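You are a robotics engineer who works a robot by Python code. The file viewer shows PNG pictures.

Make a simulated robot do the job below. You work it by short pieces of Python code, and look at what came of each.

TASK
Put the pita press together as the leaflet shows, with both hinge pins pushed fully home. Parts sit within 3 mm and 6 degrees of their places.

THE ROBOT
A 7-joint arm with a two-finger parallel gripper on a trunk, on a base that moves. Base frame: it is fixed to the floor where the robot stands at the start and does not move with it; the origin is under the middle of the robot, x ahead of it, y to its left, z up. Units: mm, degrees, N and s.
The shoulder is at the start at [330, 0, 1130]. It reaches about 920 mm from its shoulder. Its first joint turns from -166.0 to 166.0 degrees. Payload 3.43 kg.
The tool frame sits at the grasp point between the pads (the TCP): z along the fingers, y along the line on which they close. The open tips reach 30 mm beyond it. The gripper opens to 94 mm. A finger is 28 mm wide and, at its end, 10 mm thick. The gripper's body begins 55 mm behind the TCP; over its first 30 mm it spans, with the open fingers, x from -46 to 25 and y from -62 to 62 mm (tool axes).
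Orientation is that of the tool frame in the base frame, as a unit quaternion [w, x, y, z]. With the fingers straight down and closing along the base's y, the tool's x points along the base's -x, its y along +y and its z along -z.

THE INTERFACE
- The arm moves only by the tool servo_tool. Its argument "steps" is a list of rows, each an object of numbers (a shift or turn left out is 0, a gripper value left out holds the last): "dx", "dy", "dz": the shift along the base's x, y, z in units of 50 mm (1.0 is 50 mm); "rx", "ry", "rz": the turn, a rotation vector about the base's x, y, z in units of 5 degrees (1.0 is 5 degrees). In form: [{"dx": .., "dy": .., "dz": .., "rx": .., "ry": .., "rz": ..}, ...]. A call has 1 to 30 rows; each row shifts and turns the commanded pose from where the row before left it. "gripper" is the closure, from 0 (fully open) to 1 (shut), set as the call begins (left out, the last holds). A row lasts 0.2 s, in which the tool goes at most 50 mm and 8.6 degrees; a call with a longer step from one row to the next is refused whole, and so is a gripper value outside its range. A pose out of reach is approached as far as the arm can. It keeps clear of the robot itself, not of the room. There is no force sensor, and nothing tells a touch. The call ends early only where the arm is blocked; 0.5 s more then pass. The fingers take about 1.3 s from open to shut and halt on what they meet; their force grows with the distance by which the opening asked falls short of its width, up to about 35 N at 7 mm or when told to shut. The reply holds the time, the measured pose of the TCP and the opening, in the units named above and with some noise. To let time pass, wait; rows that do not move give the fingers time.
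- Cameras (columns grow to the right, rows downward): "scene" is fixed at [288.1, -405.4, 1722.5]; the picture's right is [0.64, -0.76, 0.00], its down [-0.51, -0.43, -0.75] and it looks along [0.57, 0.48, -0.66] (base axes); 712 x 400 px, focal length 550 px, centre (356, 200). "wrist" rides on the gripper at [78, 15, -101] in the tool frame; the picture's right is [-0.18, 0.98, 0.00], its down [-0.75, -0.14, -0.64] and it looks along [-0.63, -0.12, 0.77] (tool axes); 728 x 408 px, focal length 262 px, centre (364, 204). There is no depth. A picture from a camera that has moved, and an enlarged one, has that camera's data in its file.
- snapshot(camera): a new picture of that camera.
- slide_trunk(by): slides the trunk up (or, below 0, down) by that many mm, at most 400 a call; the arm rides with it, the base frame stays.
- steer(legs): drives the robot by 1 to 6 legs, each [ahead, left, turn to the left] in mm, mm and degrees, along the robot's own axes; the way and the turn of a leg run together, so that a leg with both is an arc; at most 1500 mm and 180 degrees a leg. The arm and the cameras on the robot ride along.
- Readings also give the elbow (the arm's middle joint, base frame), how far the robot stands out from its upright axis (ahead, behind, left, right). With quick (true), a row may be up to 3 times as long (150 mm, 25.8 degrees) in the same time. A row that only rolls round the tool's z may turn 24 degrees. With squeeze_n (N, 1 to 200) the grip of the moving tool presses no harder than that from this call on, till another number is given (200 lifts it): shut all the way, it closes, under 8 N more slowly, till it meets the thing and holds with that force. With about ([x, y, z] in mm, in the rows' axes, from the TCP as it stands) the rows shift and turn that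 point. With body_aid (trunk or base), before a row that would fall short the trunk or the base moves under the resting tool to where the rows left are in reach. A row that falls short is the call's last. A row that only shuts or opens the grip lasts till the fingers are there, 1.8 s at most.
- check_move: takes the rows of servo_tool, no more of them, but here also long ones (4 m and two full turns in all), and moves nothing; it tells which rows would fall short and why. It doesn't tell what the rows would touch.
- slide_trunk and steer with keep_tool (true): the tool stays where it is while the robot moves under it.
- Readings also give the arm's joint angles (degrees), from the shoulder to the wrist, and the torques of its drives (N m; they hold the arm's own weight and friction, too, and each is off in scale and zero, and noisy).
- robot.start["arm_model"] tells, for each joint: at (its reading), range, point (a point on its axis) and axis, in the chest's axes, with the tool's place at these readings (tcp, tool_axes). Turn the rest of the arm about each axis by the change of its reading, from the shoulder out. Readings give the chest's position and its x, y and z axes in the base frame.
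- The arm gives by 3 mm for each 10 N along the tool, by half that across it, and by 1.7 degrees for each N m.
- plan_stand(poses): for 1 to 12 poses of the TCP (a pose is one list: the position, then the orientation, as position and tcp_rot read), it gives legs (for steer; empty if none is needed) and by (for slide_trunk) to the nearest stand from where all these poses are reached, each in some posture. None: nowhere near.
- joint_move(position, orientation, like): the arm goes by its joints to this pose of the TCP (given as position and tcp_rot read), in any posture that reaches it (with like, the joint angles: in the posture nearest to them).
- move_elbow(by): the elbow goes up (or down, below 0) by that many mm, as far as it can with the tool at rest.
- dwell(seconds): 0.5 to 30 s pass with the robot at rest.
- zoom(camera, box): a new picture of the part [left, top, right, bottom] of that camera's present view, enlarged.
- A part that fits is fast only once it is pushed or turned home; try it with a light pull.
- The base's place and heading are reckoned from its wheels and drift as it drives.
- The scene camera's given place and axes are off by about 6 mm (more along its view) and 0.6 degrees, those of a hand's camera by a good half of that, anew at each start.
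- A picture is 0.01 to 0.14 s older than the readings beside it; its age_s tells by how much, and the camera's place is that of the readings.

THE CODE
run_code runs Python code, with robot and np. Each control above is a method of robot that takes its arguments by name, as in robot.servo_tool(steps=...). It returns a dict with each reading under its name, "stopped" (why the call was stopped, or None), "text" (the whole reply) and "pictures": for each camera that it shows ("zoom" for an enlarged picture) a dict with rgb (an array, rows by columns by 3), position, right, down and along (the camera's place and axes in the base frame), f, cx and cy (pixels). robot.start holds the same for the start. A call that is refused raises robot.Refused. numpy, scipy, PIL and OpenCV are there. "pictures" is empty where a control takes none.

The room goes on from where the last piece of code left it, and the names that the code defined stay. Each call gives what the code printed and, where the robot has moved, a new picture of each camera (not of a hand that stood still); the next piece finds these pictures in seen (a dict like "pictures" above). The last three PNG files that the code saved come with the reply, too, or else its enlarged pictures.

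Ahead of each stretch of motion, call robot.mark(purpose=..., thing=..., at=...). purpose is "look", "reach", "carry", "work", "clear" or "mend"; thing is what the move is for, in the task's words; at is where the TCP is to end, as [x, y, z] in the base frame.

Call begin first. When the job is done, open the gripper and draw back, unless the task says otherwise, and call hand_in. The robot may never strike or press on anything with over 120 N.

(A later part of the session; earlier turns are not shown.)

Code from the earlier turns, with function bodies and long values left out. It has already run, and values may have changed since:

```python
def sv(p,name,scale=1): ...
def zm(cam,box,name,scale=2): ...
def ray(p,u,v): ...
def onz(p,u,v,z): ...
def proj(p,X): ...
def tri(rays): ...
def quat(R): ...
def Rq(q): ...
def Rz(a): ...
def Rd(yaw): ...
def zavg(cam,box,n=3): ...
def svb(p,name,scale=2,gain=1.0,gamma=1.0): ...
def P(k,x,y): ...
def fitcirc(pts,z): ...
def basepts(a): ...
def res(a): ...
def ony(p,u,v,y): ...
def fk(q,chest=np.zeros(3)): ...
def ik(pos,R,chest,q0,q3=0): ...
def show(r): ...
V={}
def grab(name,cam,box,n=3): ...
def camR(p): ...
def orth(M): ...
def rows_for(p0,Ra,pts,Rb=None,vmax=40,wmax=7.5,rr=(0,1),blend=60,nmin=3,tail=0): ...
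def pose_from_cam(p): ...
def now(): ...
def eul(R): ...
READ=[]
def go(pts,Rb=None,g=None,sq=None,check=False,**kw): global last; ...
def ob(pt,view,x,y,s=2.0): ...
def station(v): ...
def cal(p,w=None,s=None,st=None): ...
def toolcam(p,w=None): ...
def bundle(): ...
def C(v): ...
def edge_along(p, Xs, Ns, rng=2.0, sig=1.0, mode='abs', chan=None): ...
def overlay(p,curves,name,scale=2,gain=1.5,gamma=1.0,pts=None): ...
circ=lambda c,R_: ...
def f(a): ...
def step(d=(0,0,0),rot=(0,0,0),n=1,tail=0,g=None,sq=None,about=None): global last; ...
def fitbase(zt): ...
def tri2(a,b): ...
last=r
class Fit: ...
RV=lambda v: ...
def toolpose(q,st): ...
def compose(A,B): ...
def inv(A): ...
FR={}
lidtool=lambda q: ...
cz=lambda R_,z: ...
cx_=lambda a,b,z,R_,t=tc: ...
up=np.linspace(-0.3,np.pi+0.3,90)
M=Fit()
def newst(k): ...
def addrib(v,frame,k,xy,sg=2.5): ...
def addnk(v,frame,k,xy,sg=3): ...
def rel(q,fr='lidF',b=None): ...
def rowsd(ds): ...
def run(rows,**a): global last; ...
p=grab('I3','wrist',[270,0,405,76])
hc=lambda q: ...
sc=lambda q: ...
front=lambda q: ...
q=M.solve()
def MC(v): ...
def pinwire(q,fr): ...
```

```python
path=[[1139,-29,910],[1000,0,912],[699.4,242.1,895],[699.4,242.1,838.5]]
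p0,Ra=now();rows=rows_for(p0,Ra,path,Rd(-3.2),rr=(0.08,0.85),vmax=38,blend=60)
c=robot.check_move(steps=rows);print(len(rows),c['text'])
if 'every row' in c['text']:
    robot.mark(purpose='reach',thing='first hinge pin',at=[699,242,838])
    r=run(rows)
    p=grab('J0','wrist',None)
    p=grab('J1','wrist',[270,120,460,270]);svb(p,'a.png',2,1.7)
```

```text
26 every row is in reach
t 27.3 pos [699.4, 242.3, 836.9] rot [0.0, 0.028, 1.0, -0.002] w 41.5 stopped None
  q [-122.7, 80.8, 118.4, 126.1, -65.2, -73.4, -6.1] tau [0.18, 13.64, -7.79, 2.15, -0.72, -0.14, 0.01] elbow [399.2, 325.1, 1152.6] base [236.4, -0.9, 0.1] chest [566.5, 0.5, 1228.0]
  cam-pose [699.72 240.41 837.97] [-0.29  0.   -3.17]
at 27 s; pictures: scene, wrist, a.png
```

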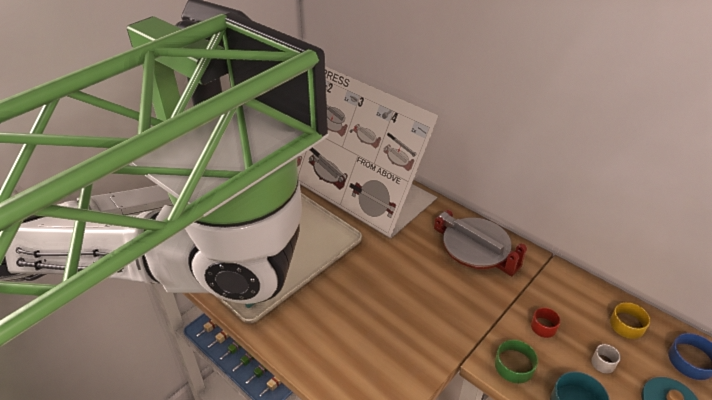

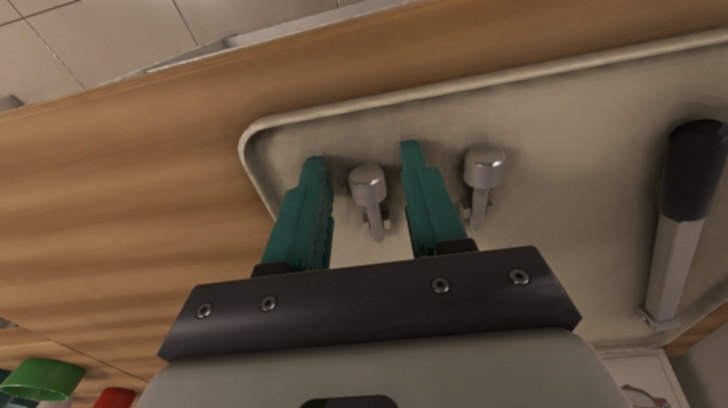

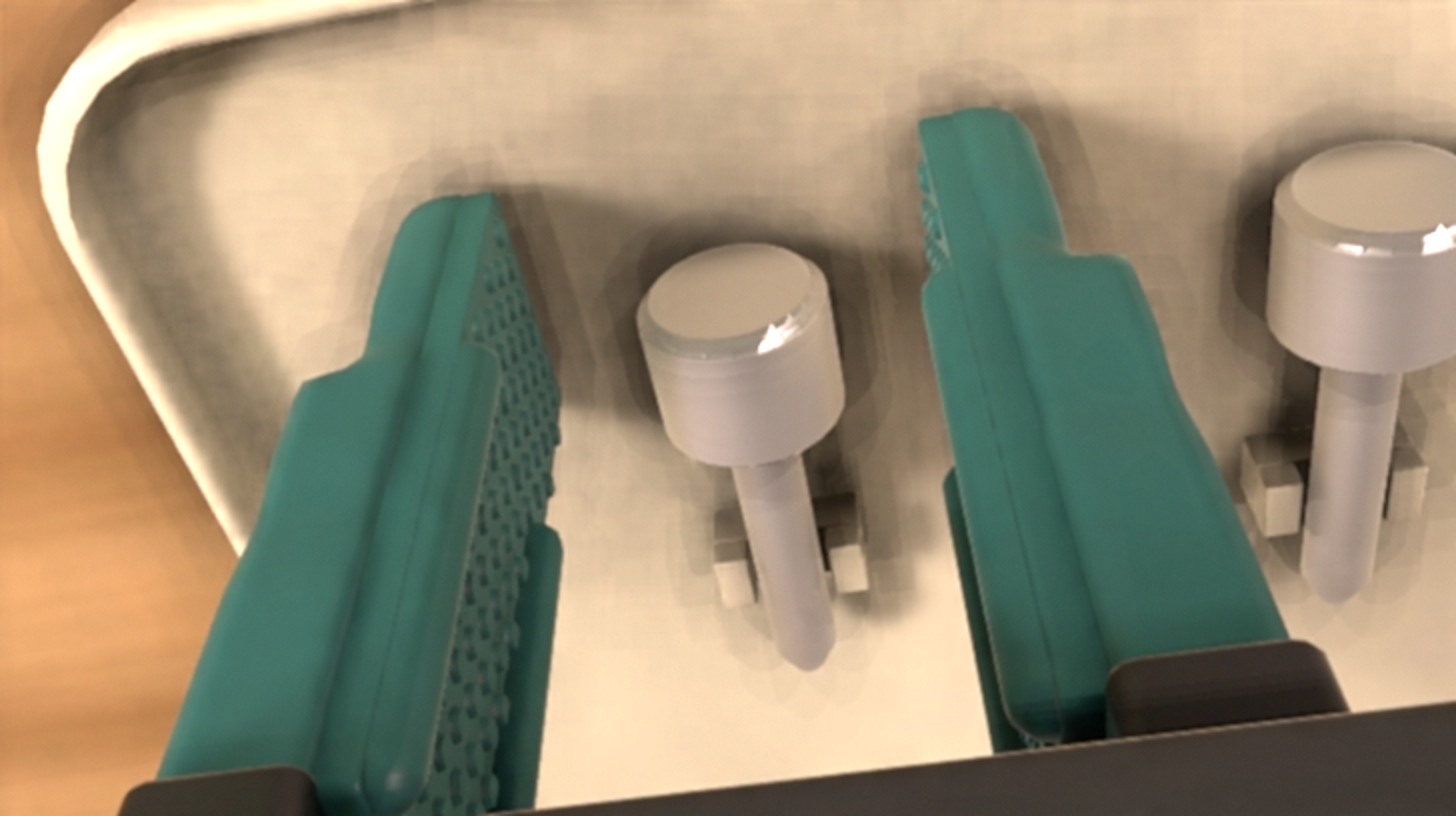

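```python
p=grab('J2','wrist',[600,105,728,340]);svb(p,'a.png',2,1.7)
newst('J')
M.add('J1','pt','pR',lambda q:[0,0,0],[729,291],3);M.add('J1','pt','pL',lambda q:[0,0,0],[1378,186],4)
M.add('J1','cyl','pR',hc,[(647,370),(660,420),(835,335),(843,380)],3)
M.add('J1','cyl','pR',sc,[(740,500),(775,630),(810,490),(833,620)],3)
M.add('J1','cyl','pL',sc,[(1317,400),(1304,560),(1399,400),(1375,570)],3)
M.add('J1','cyl','pL',hc,[(1272,230),(1268,290)],3)
M.add('J1','cv','pR',lambda q:cx_(q['Lh'],0,0,q['Rh']-.3,up),[(745,466),(690,457),(820,440)],4)
M.add('J1','cv','pR',lambda q:cx_(q['Lp'],0,0,2,up),[(812,669)],4)
for k,xy in dict(cRm=(736,584),cRp=(850,568),cLm=(1281,510)).items(): M.add('J1','pt','world',lambda q,k=k:q[k],xy,4)
for u,vv,sx,sy in [(494,193,1,-1),(919,122,1,1),(561,398,-1,-1)]: M.add('J1','pt','tool',lambda q,sx=sx,sy=sy:[sx*q['fg'][0],sy*41.5/2,q['fg'][1]],[u,vv],4)
q=M.solve();M.rep('w','fg','stJ','pR','pL','Rh','Lh','Rs','Lp','bp')
def intool(q,st,fr):
    A=compose(inv(toolpose(q,st)),FR[fr](q));return np.r_[A[0],np.degrees(A[1][1:,0])]
print(*M.err(lambda q:intool(q,'J','pR')));print(toolpose(q,'J')[0])
```

```text
rms 0.5 n 458
w [ 1.6  -1.27  4.01 -0.25 -0.07 -0.18] [0.47 0.33 0.85 0.11 0.12 0.11]
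fg [13.27 29.57] [0.21 0.67]
stJ [ 0.16  0.92  0.19  0.03  0.   -0.03] [0.53 0.48 0.57 0.12 0.12 0.11]
pR [700.04 241.4  812.4   -2.78] [0.6  0.52 1.06 0.3 ]
pL [703.44 306.11 812.33  -2.65] [0.65 0.53 1.11 0.33]
Rh [9.97] [0.11]
Lh [15.43] [0.28]
Rs [3.96] [0.09]
Lp [56.57] [0.45]
bp [1138.6   -50.17  820.13   -3.77] [0.49 0.6  1.08 0.14]
[-0.16  0.2  25.75  0.41 -0.01] [0.55 0.22 0.96 0.3  0.12]
[699.87964118 241.32483904 838.15784168]
at 27 s; pictures: a.png
```

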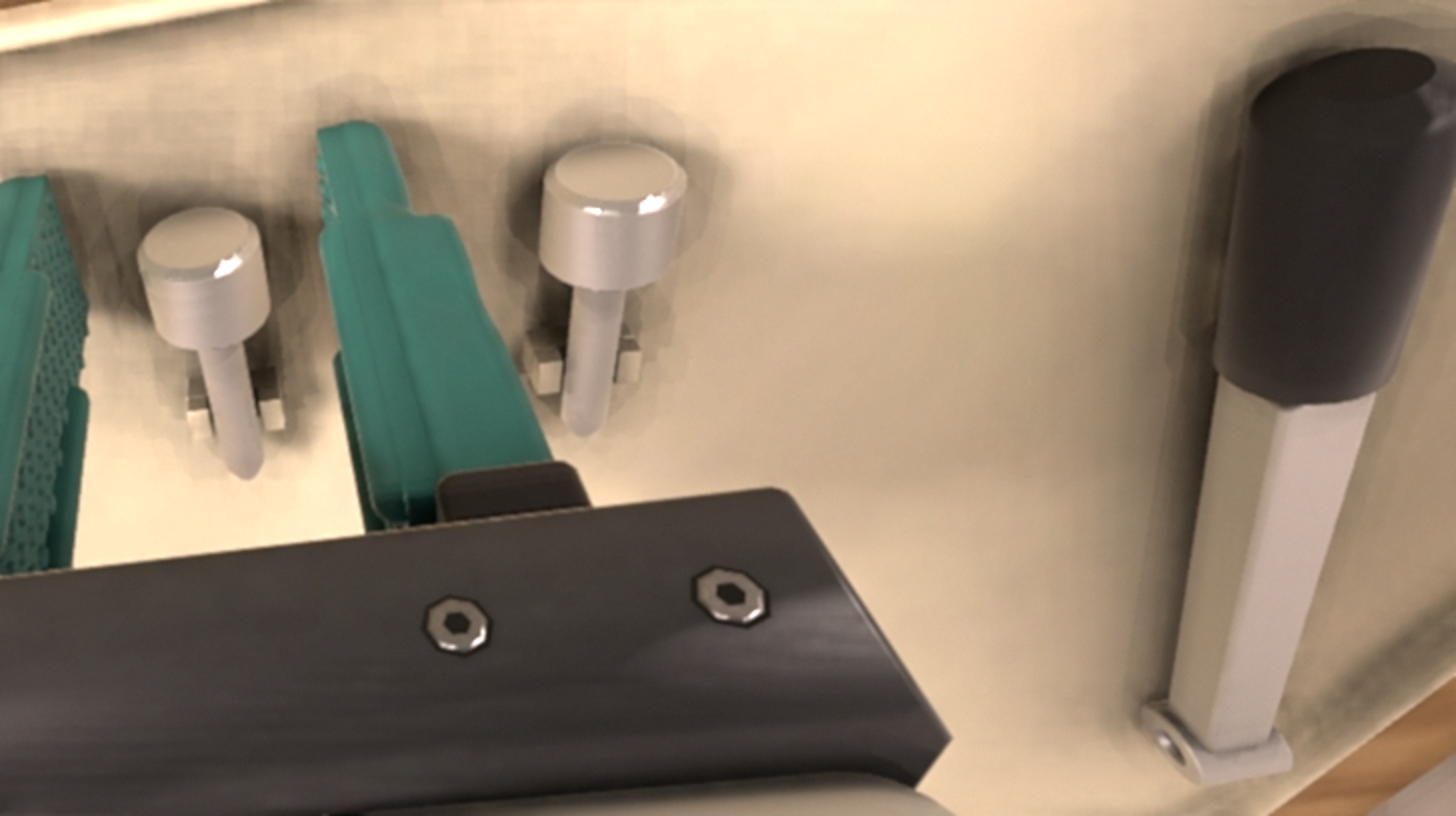

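```python
r=step((-0.2,0.1,-1),(0,0,0.2),n=1,tail=5,g=1.0)
p=grab('K1','wrist',[305,140,445,260]);svb(p,'a.png',2,1.7)
p=grab('sK','scene',[420,195,540,285]);svb(p,'b.png',2,1.5,0.8)
p=grab('sK2','scene',[428,194,478,239])
```

```text
t 29.0 pos [699.5, 242.4, 836.4] rot [-0.001, 0.026, 1.0, -0.003] w 18.7 stopped None
  q [-122.7, 80.7, 118.4, 126.0, -65.2, -73.5, -6.3] tau [0.22, 13.94, -8.08, 2.63, -0.63, -0.07, -0.09] elbow [399.8, 323.9, 1147.2] base [236.4, -0.9, 0.1] chest [566.5, 0.5, 1228.0]
  cam-pose [700.39 242.38 836.72] [-0.26  0.04 -2.78]
at 29 s; pictures: scene, wrist, a.png, b.png
```

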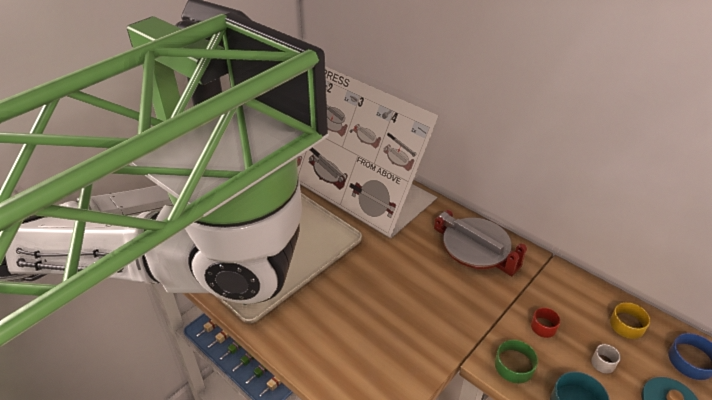

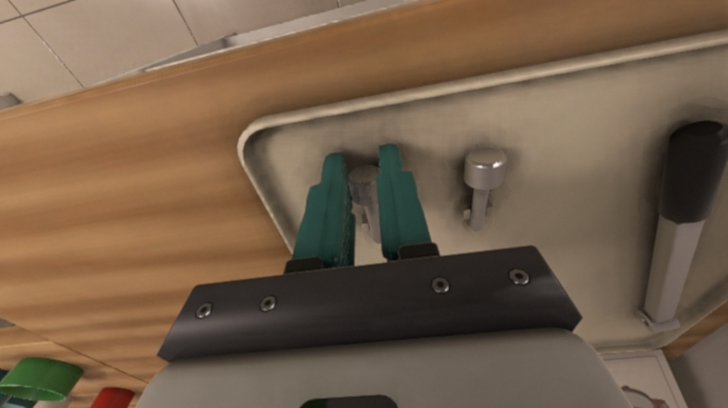

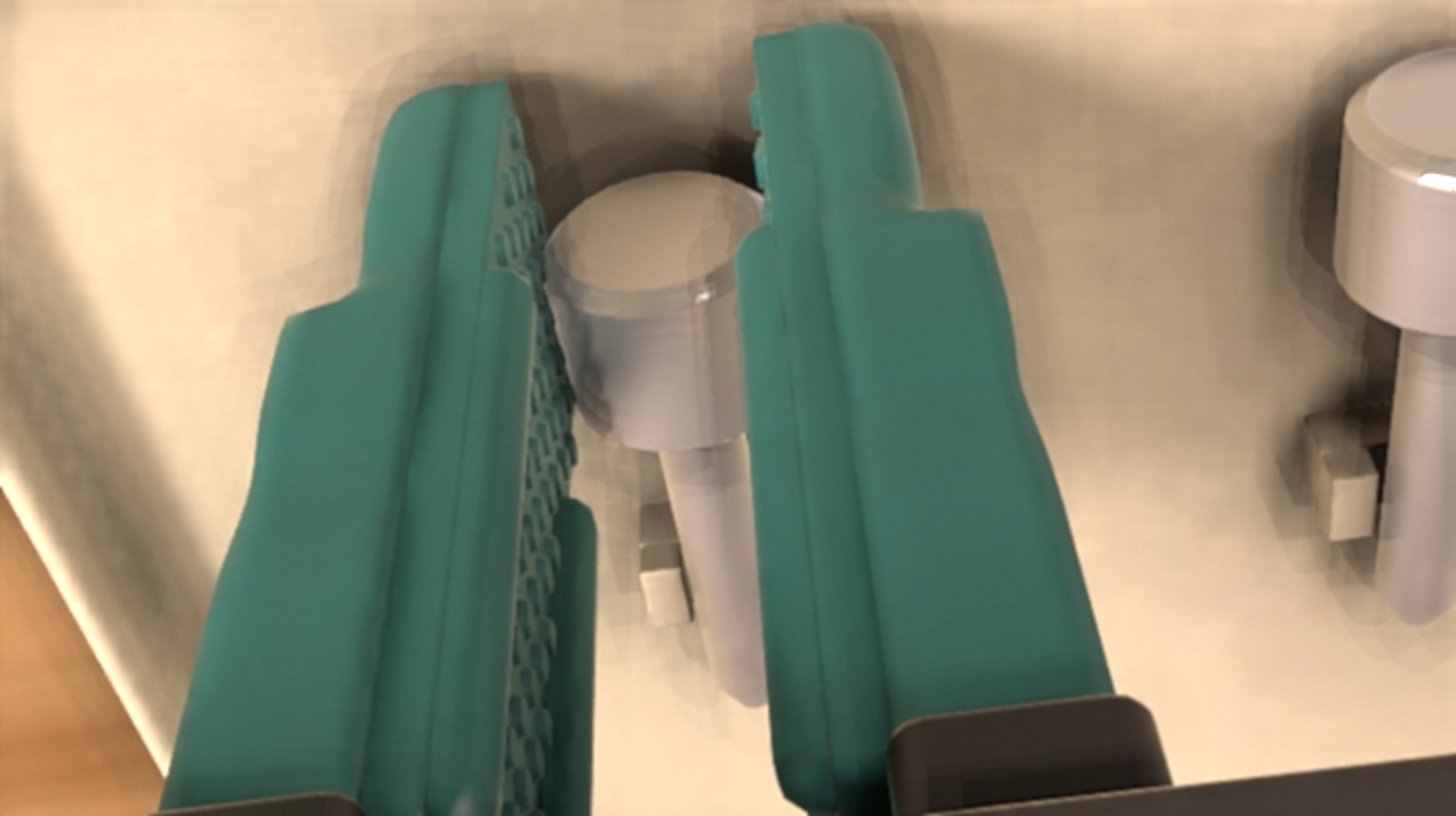

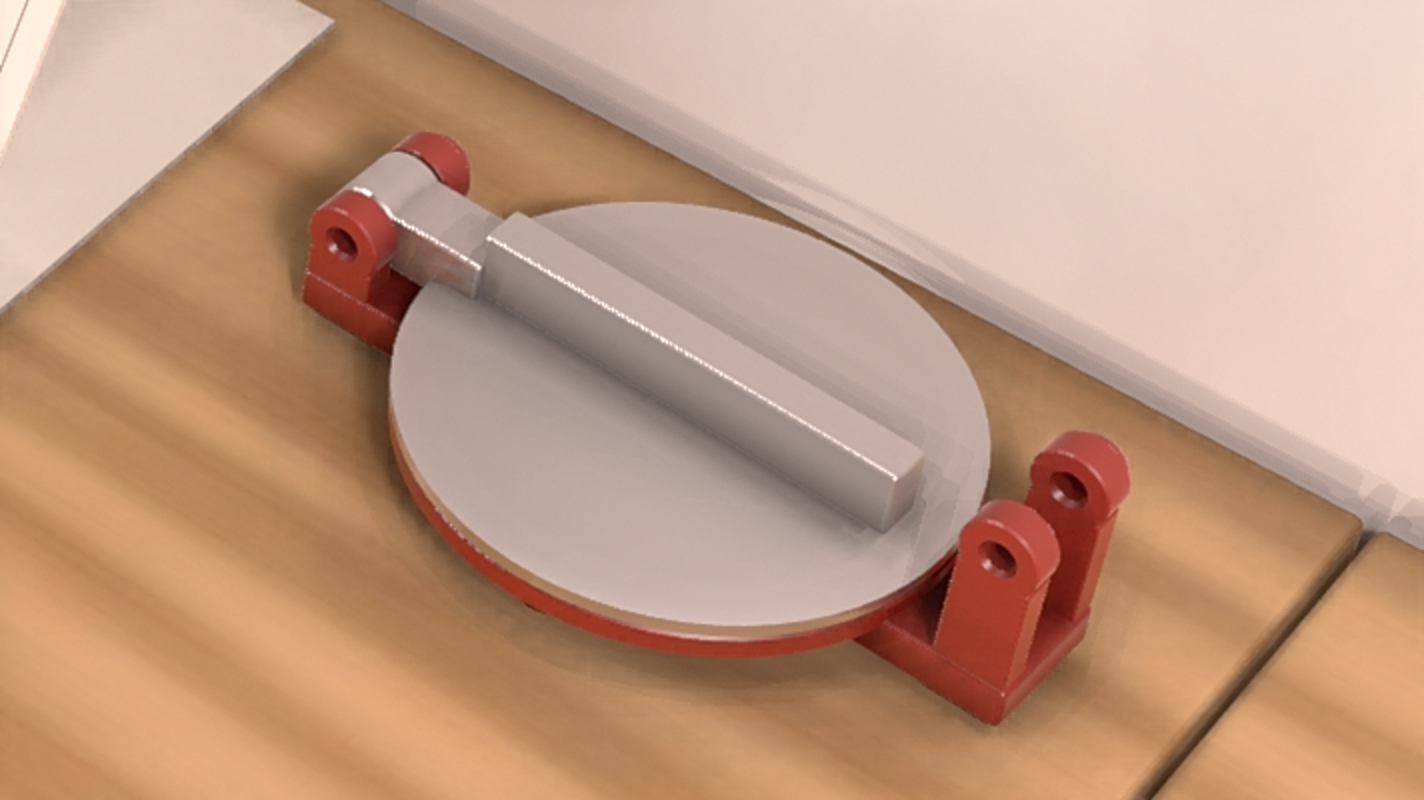

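```python
def holepose(q,which,back,zt=24.7,xt=0.3):
    t,R=FR['base'](q);h=[-q['wb']-back-57-xt,q['L']*which,(q['hl'] if which>0 else q['ht'])+zt]
    return t+R@h
tg=holepose(q,1,8);print(tg)
path=[[700.2,242,890],[965,58,885],list(tg)]
p0,Ra=now();rows=rows_for(p0,Ra,path,Rd(-3.8),vmax=38,blend=60)
c=robot.check_move(steps=rows);print(len(rows),c['text'])
if 'every row' in c['text']:
    robot.mark(purpose='carry',thing='first hinge pin to the low fork',at=[float(x) for x in tg.round()])
    r=run(rows)
    p=grab('L0','wrist',None)
    p=grab('L1','wrist',[315,165,445,270]);svb(p,'a.png',2,1.9,0.8)
    p=grab('sL2','scene',[398,200,463,250]);svb(p,'b.png',2,1.6,0.8)
    p=grab('sL','scene',[360,110,560,290]);svb(p,'c.png',2,1.4,0.8)
```

```text
[1059.09170925   51.03927806  855.53760243]
16 every row is in reach
t 32.6 pos [1058.2, 51.6, 855.1] rot [-0.001, 0.035, 0.999, 0.001] w 0.0 stopped None
  q [-53.4, 70.5, 93.8, 86.2, -70.6, -85.3, -30.3] tau [-0.6, 19.05, -9.93, 1.61, -0.72, -0.07, -0.1] elbow [804.3, 257.3, 1099.9] base [236.4, -0.9, 0.1] chest [567.3, 0.3, 1227.6]
  cam-pose [1057.95   50.56  855.19] [ 0.1   0.21 -3.88]
at 33 s; pictures: scene, wrist, a.png, b.png, c.png
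```

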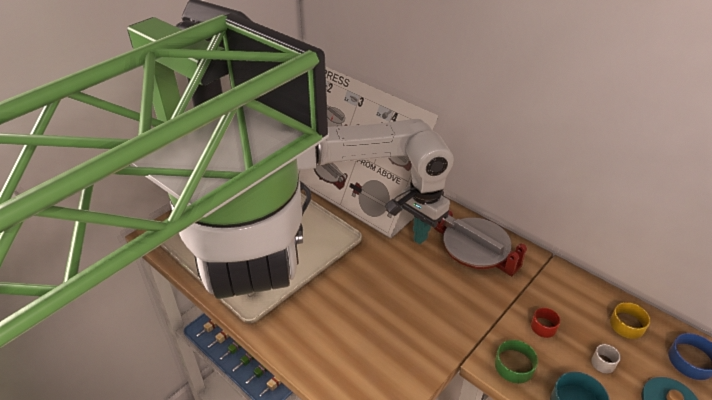

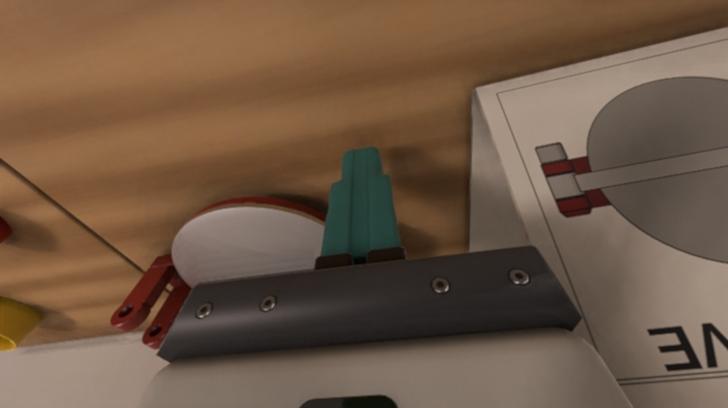

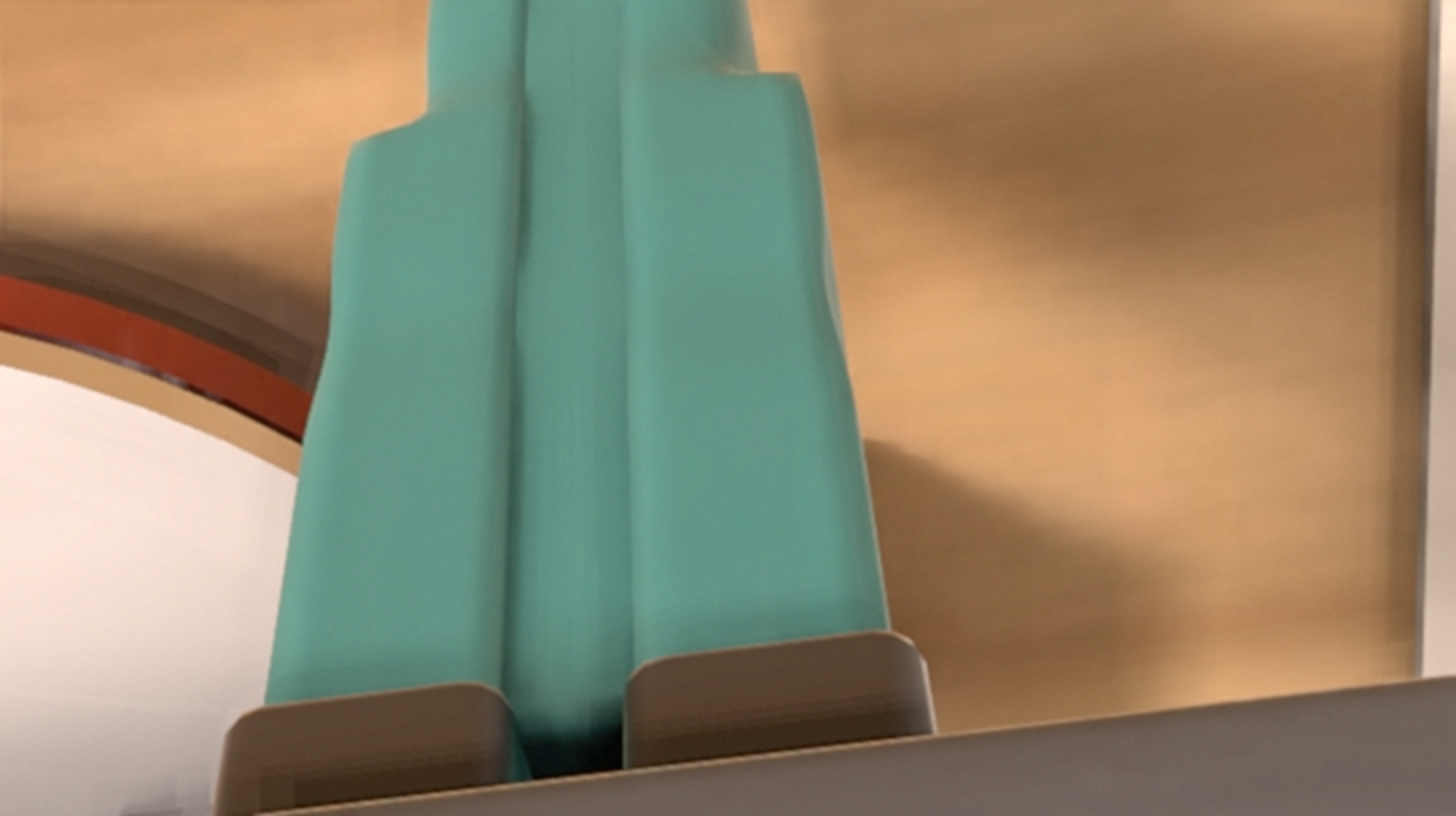

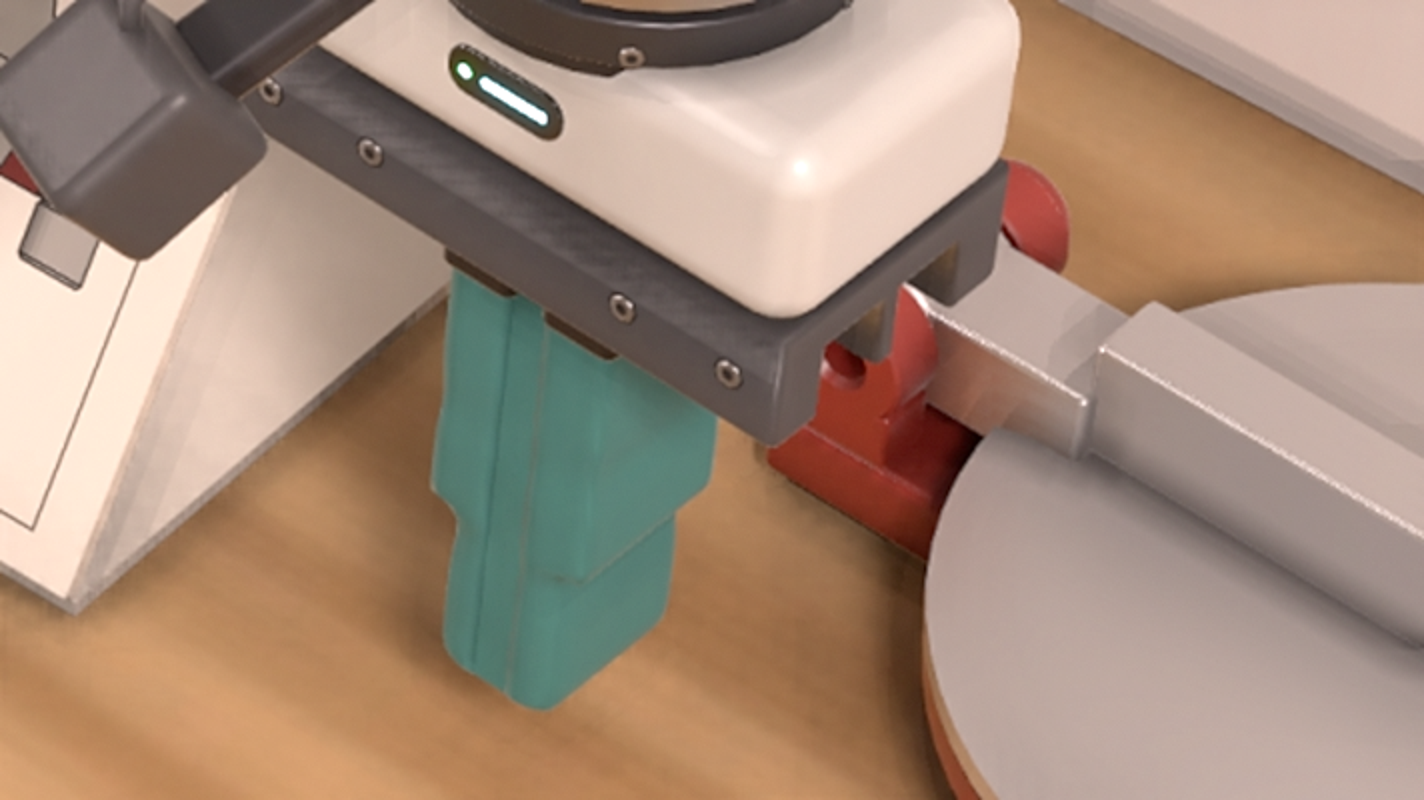

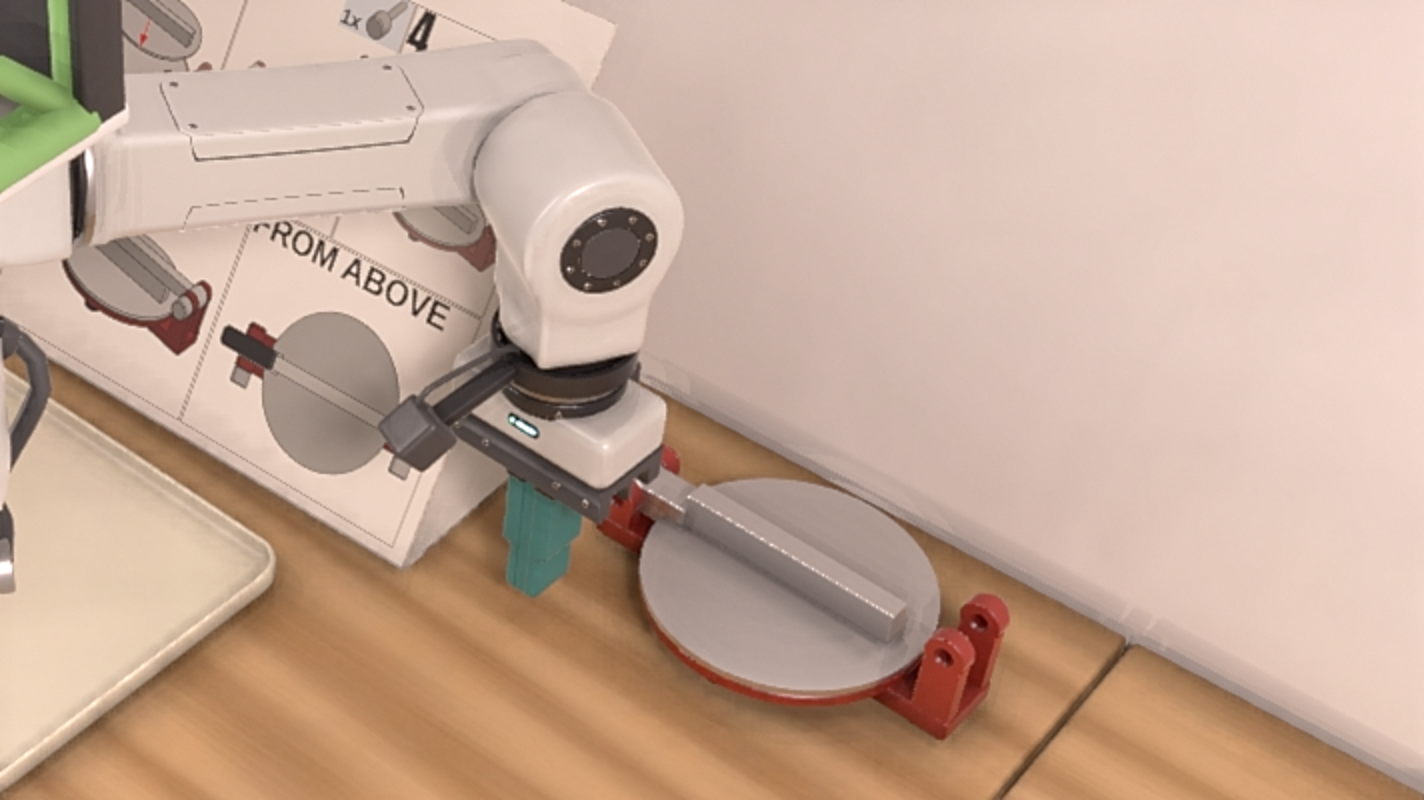

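```python
p=grab('sL3','scene',[212,258,276,302]);svb(p,'a.png',2,1.4)
p=grab('sL4','scene',[150,190,470,400]);svb(p,'b.png',2,1.4)
p=grab('L2','wrist',[300,130,430,205]);svb(p,'c.png',2,1.7)
```

```text
at 33 s; pictures: a.png, b.png, c.png
```

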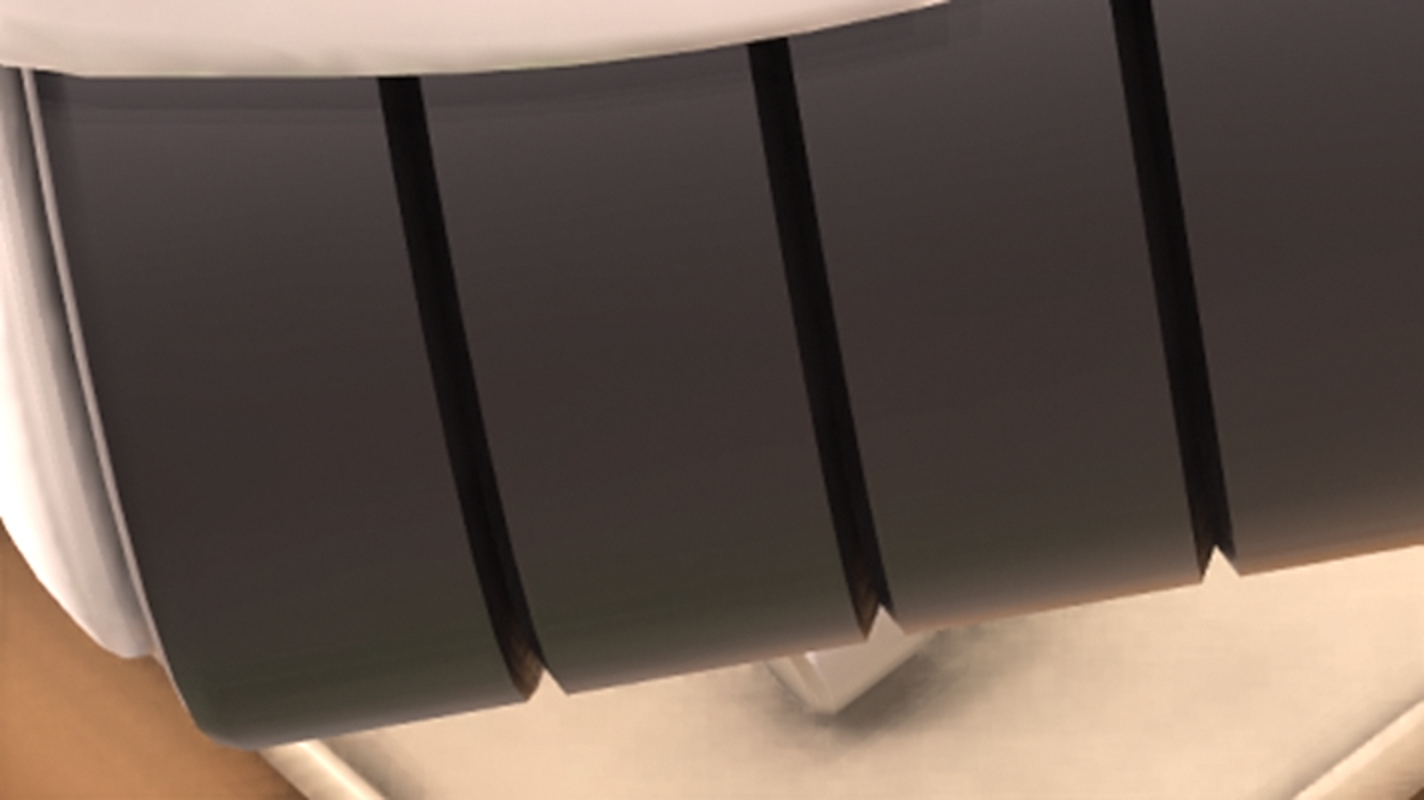

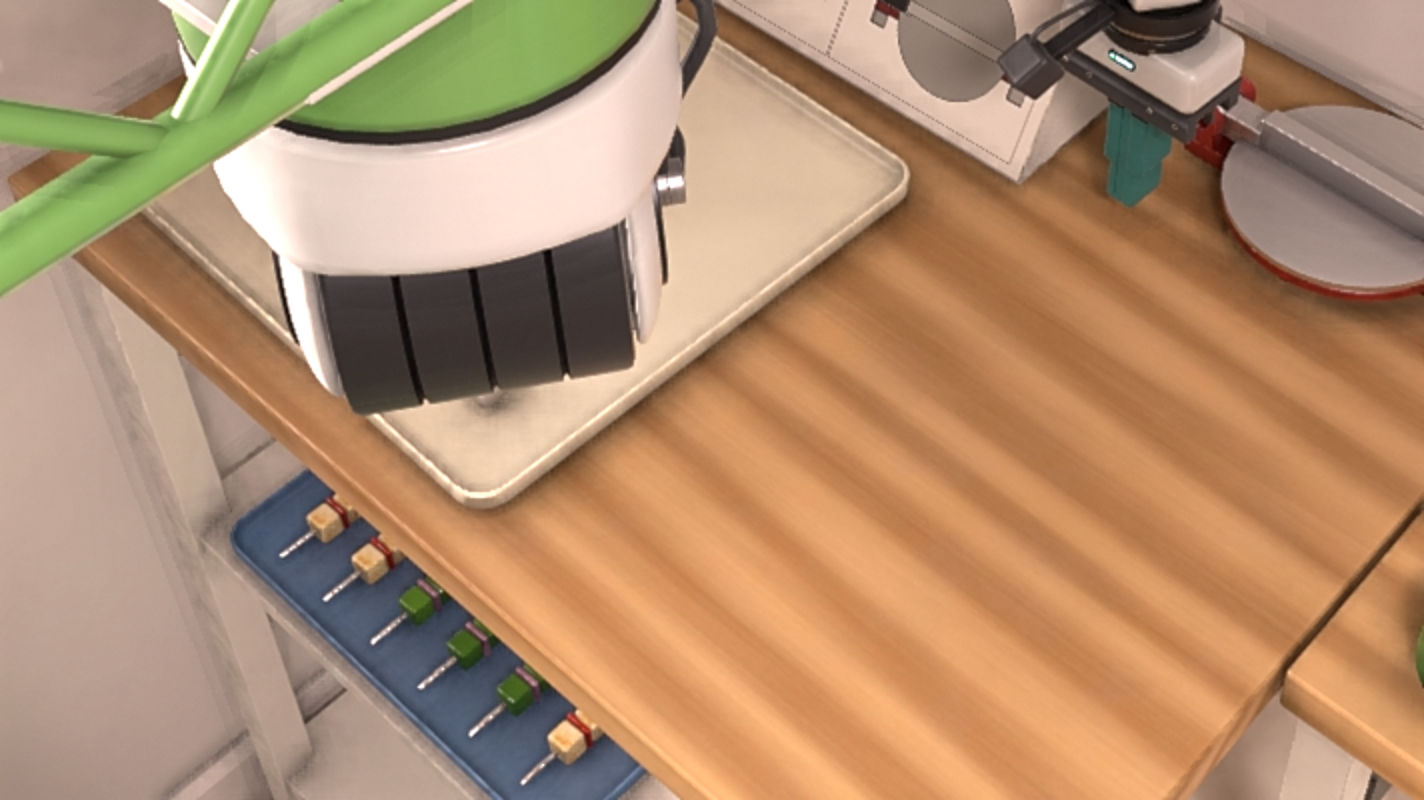

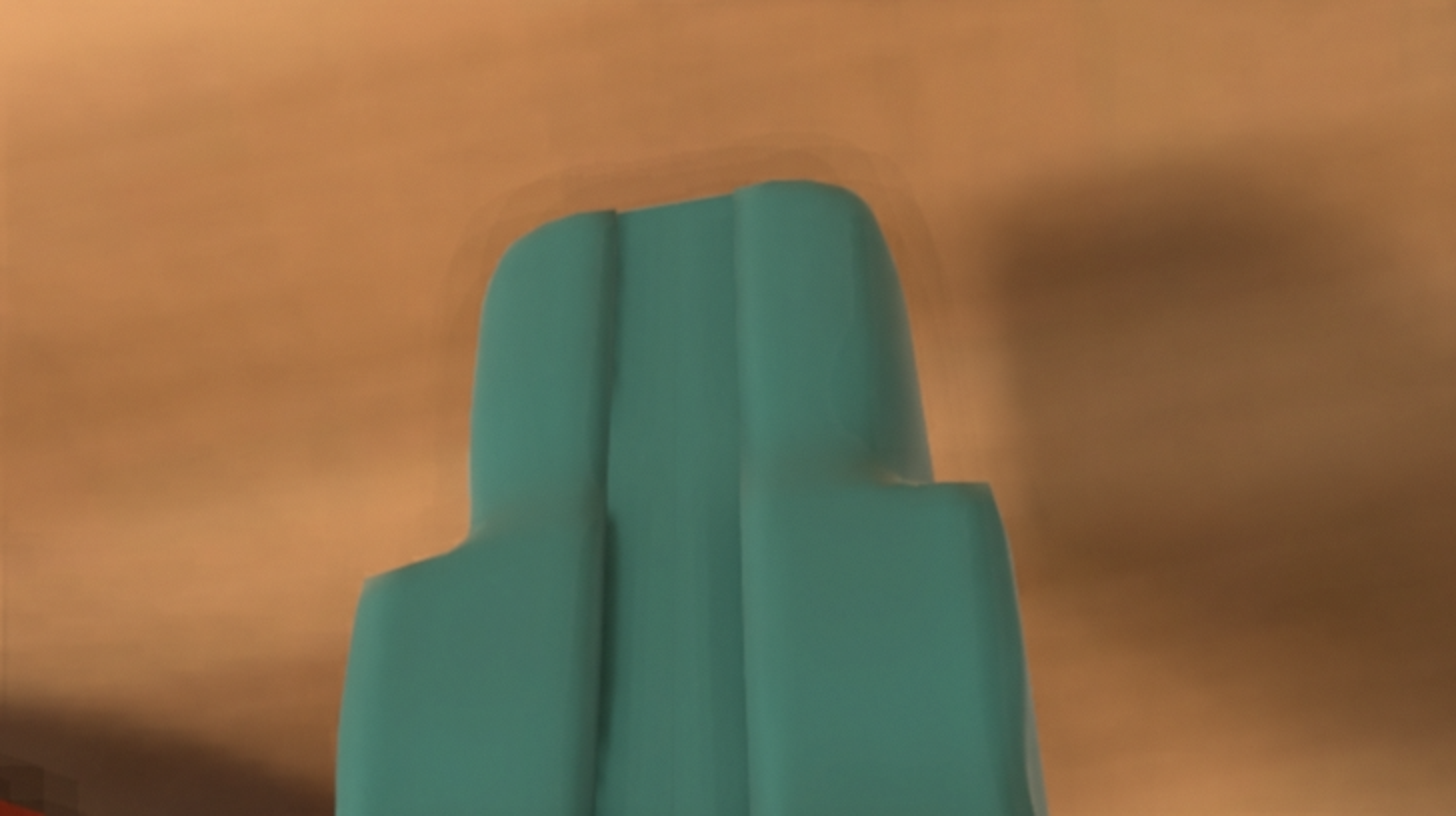

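```python
newst('L')
def onplane(cam,u,v,t,R,axis,val):
    o,d=ray(cam,u/2,v/2);o=R.T@(o-t);d=R.T@d;return o+d*(val-o[axis])/d[axis]
q=M.vals()
t,R=toolpose(q,'L')
print('closed tip seam',onplane(MC('sL2'),487,685,t,R,0,13.5))
print('screws',[onplane(MC('sL2'),*s,t,R,0,23).round(1) for s in [(270,90),(370,151),(622,307),(729,373)]])
tc_=toolcam(V['L0'],q['w'])
for s,wv in zip([(270,90),(370,151),(622,307),(729,373)],[(519,276),(441,285),(267.5,302.5),(204.5,310.5)]):
    print(tri([ray(MC('sL2'),s[0]/2,s[1]/2),ray(MC('L0'),*wv)])[1],R.T@(tri([ray(MC('sL2'),s[0]/2,s[1]/2),ray(MC('L0'),*wv)])[0]-t))
X_,e=tri([ray(MC('sL2'),487/2,685/2),ray(MC('L2'),677/2,203/2)]);print('tip tri',R.T@(X_-t),e)
t,R=toolpose(q,'F')
print('finger outer bottom',[onplane(MC('sF2'),*s,t,R,1,-15).round(1) for s in [(935,535),(1070,610)]])
print('rib foot',[onplane(MC('sF2'),*s,t,R,1,-7).round(1) for s in [(790,382),(1141,581),(1400,738)]])
def fwire(w):
    out=[]
    for sy in(-1,1):
        out.append([[14,sy*w/2,-10],[14,sy*w/2,30],[-14,sy*w/2,30],[-14,sy*w/2,-10]]);out.append([[14,sy*w/2,30],[14,sy*(w/2+10),30],[-14,sy*(w/2+10),30],[-14,sy*w/2,30]])
    return out
t,R=toolpose(q,'L');overlay(MC('sL2'),[t+np.array(c)@R.T for c in fwire(0)],'a.png')
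pw=[np.array([-0.2,0.2,24.7])+c*[-1,1,1] for c in (cx_(0,0,0,10),cx_(15.5,0,0,10),cx_(57,0,0,2))]
overlay(toolcam(V['K1'],q['w']),fwire(18.7)+[(c,(255,255,0)) for c in pw],'b.png')
```

```text
closed tip seam [13.5        -0.51737967 32.21702297]
screws [array([ 23. ,  38.6, -61.2]), array([ 23. ,  21.1, -61.3]), array([ 23. , -22.1, -61. ]), array([ 23. , -39.9, -61. ])]
[np.float64(0.5438338092929305), np.float64(0.543833809292869)] [ 23.46473356  38.7418366  -62.01110817]
[np.float64(0.5638924850735497), np.float64(0.5638924850733532)] [ 22.47560487  21.63287063 -61.32686142]
[np.float64(0.39457931911053523), np.float64(0.39457931911047595)] [ 22.78207651 -21.97001038 -61.3457609 ]
[np.float64(0.5885199874592469), np.float64(0.5885199874593494)] [ 22.65116489 -39.75854417 -61.42194987]
tip tri [12.17389647 -0.02648931 33.15242809] [np.float64(0.4782134357916722), np.float64(0.478213435791695)]
finger outer bottom [array([  9.8, -15. ,  33.8]), array([-10.5, -15. ,  33.2])]
rib foot [array([38.3, -7. , 31.3]), array([-15.1,  -7. ,  30.7]), array([-53.2,  -7. ,  31.7])]
at 33 s; pictures: a.png, b.png
```

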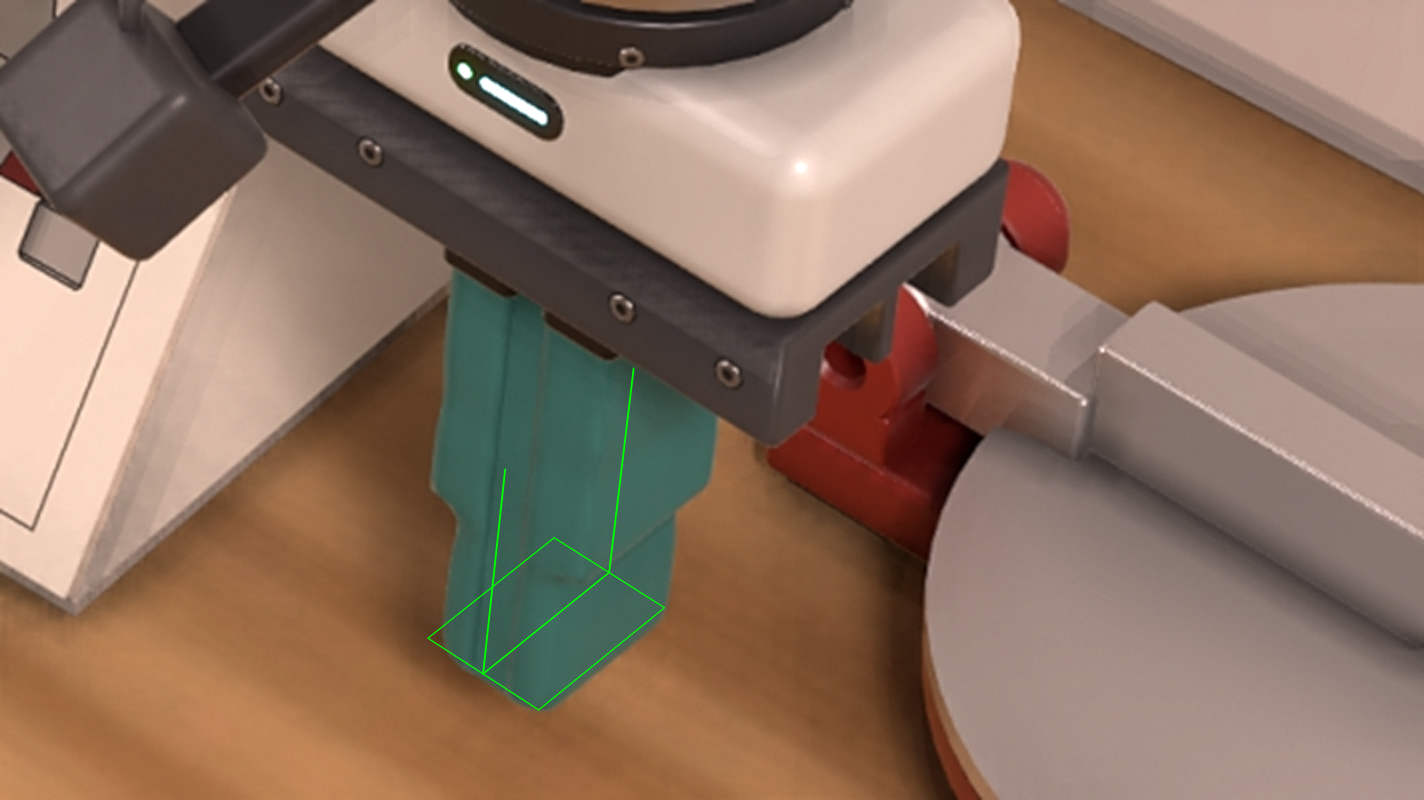

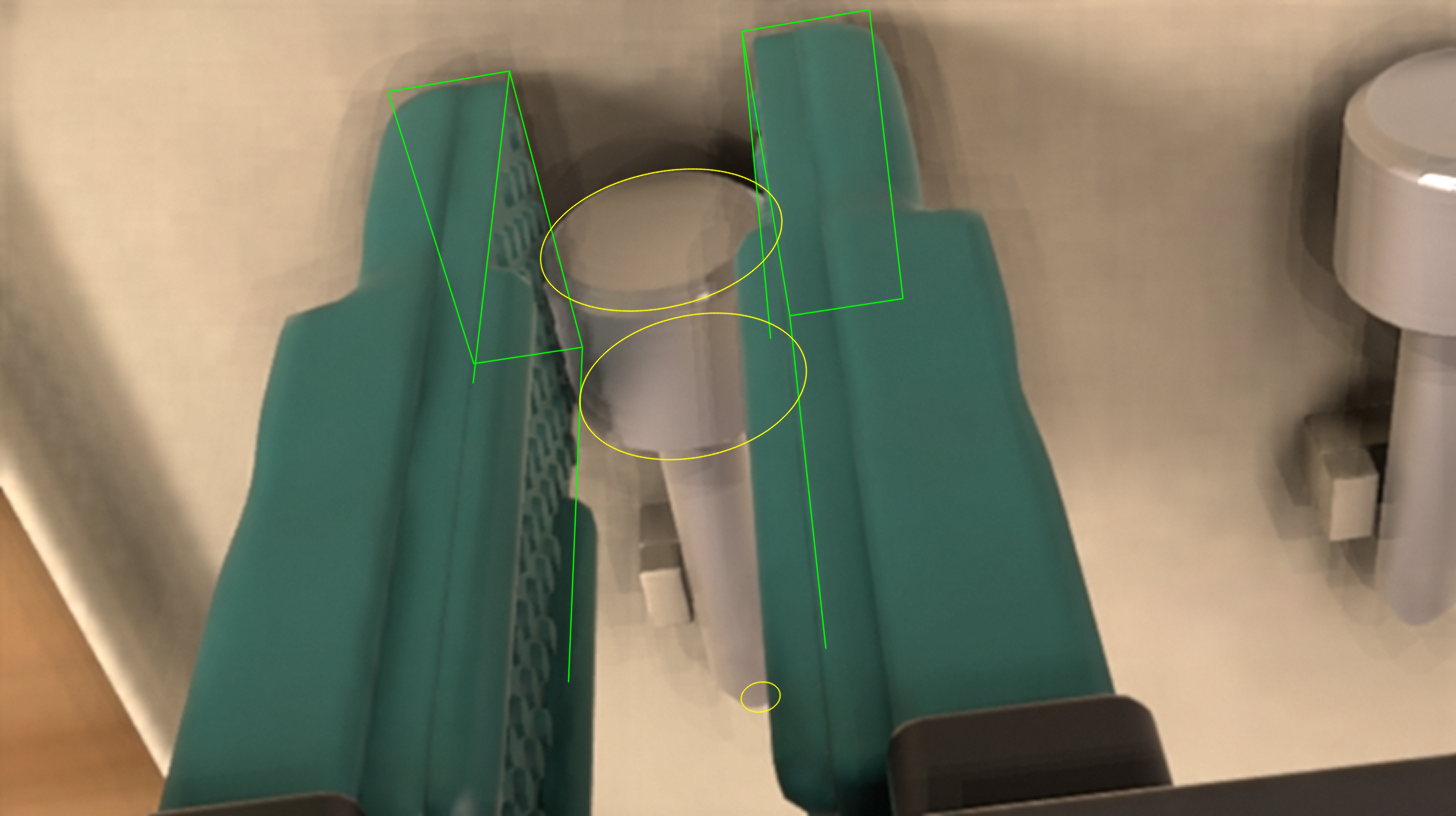

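```python
robot.mark(purpose='mend',thing='first hinge pin, which slipped back onto the tray',at=[712,239,837])
path=[[965,58,890],[712,239,885],[712,239,866]]
p0,Ra=now();rows=rows_for(p0,Ra,path,Rd(-3.0),vmax=38,blend=50)
c=robot.check_move(steps=rows);print(len(rows),c['text'])
r=run(rows,gripper=0.54)
p=grab('N0','wrist',None)
p=grab('N1','wrist',[270,95,480,240]);svb(p,'a.png',2,1.7)
```

```text
15 every row is in reach
t 36.0 pos [713.2, 240.8, 864.4] rot [0.006, 0.026, 1.0, 0.0] w 43.0 stopped None
  q [-121.2, 82.5, 114.1, 128.4, -68.4, -75.7, -8.3] tau [0.54, 13.3, -7.91, 2.23, -0.7, -0.13, -0.1] elbow [404.6, 331.4, 1158.5] base [236.4, -0.9, 0.1] chest [566.9, 0.8, 1224.2]
  cam-pose [713.63 239.58 864.7 ] [ 0.08 -0.67 -2.88]
at 36 s; pictures: scene, wrist, a.png
```

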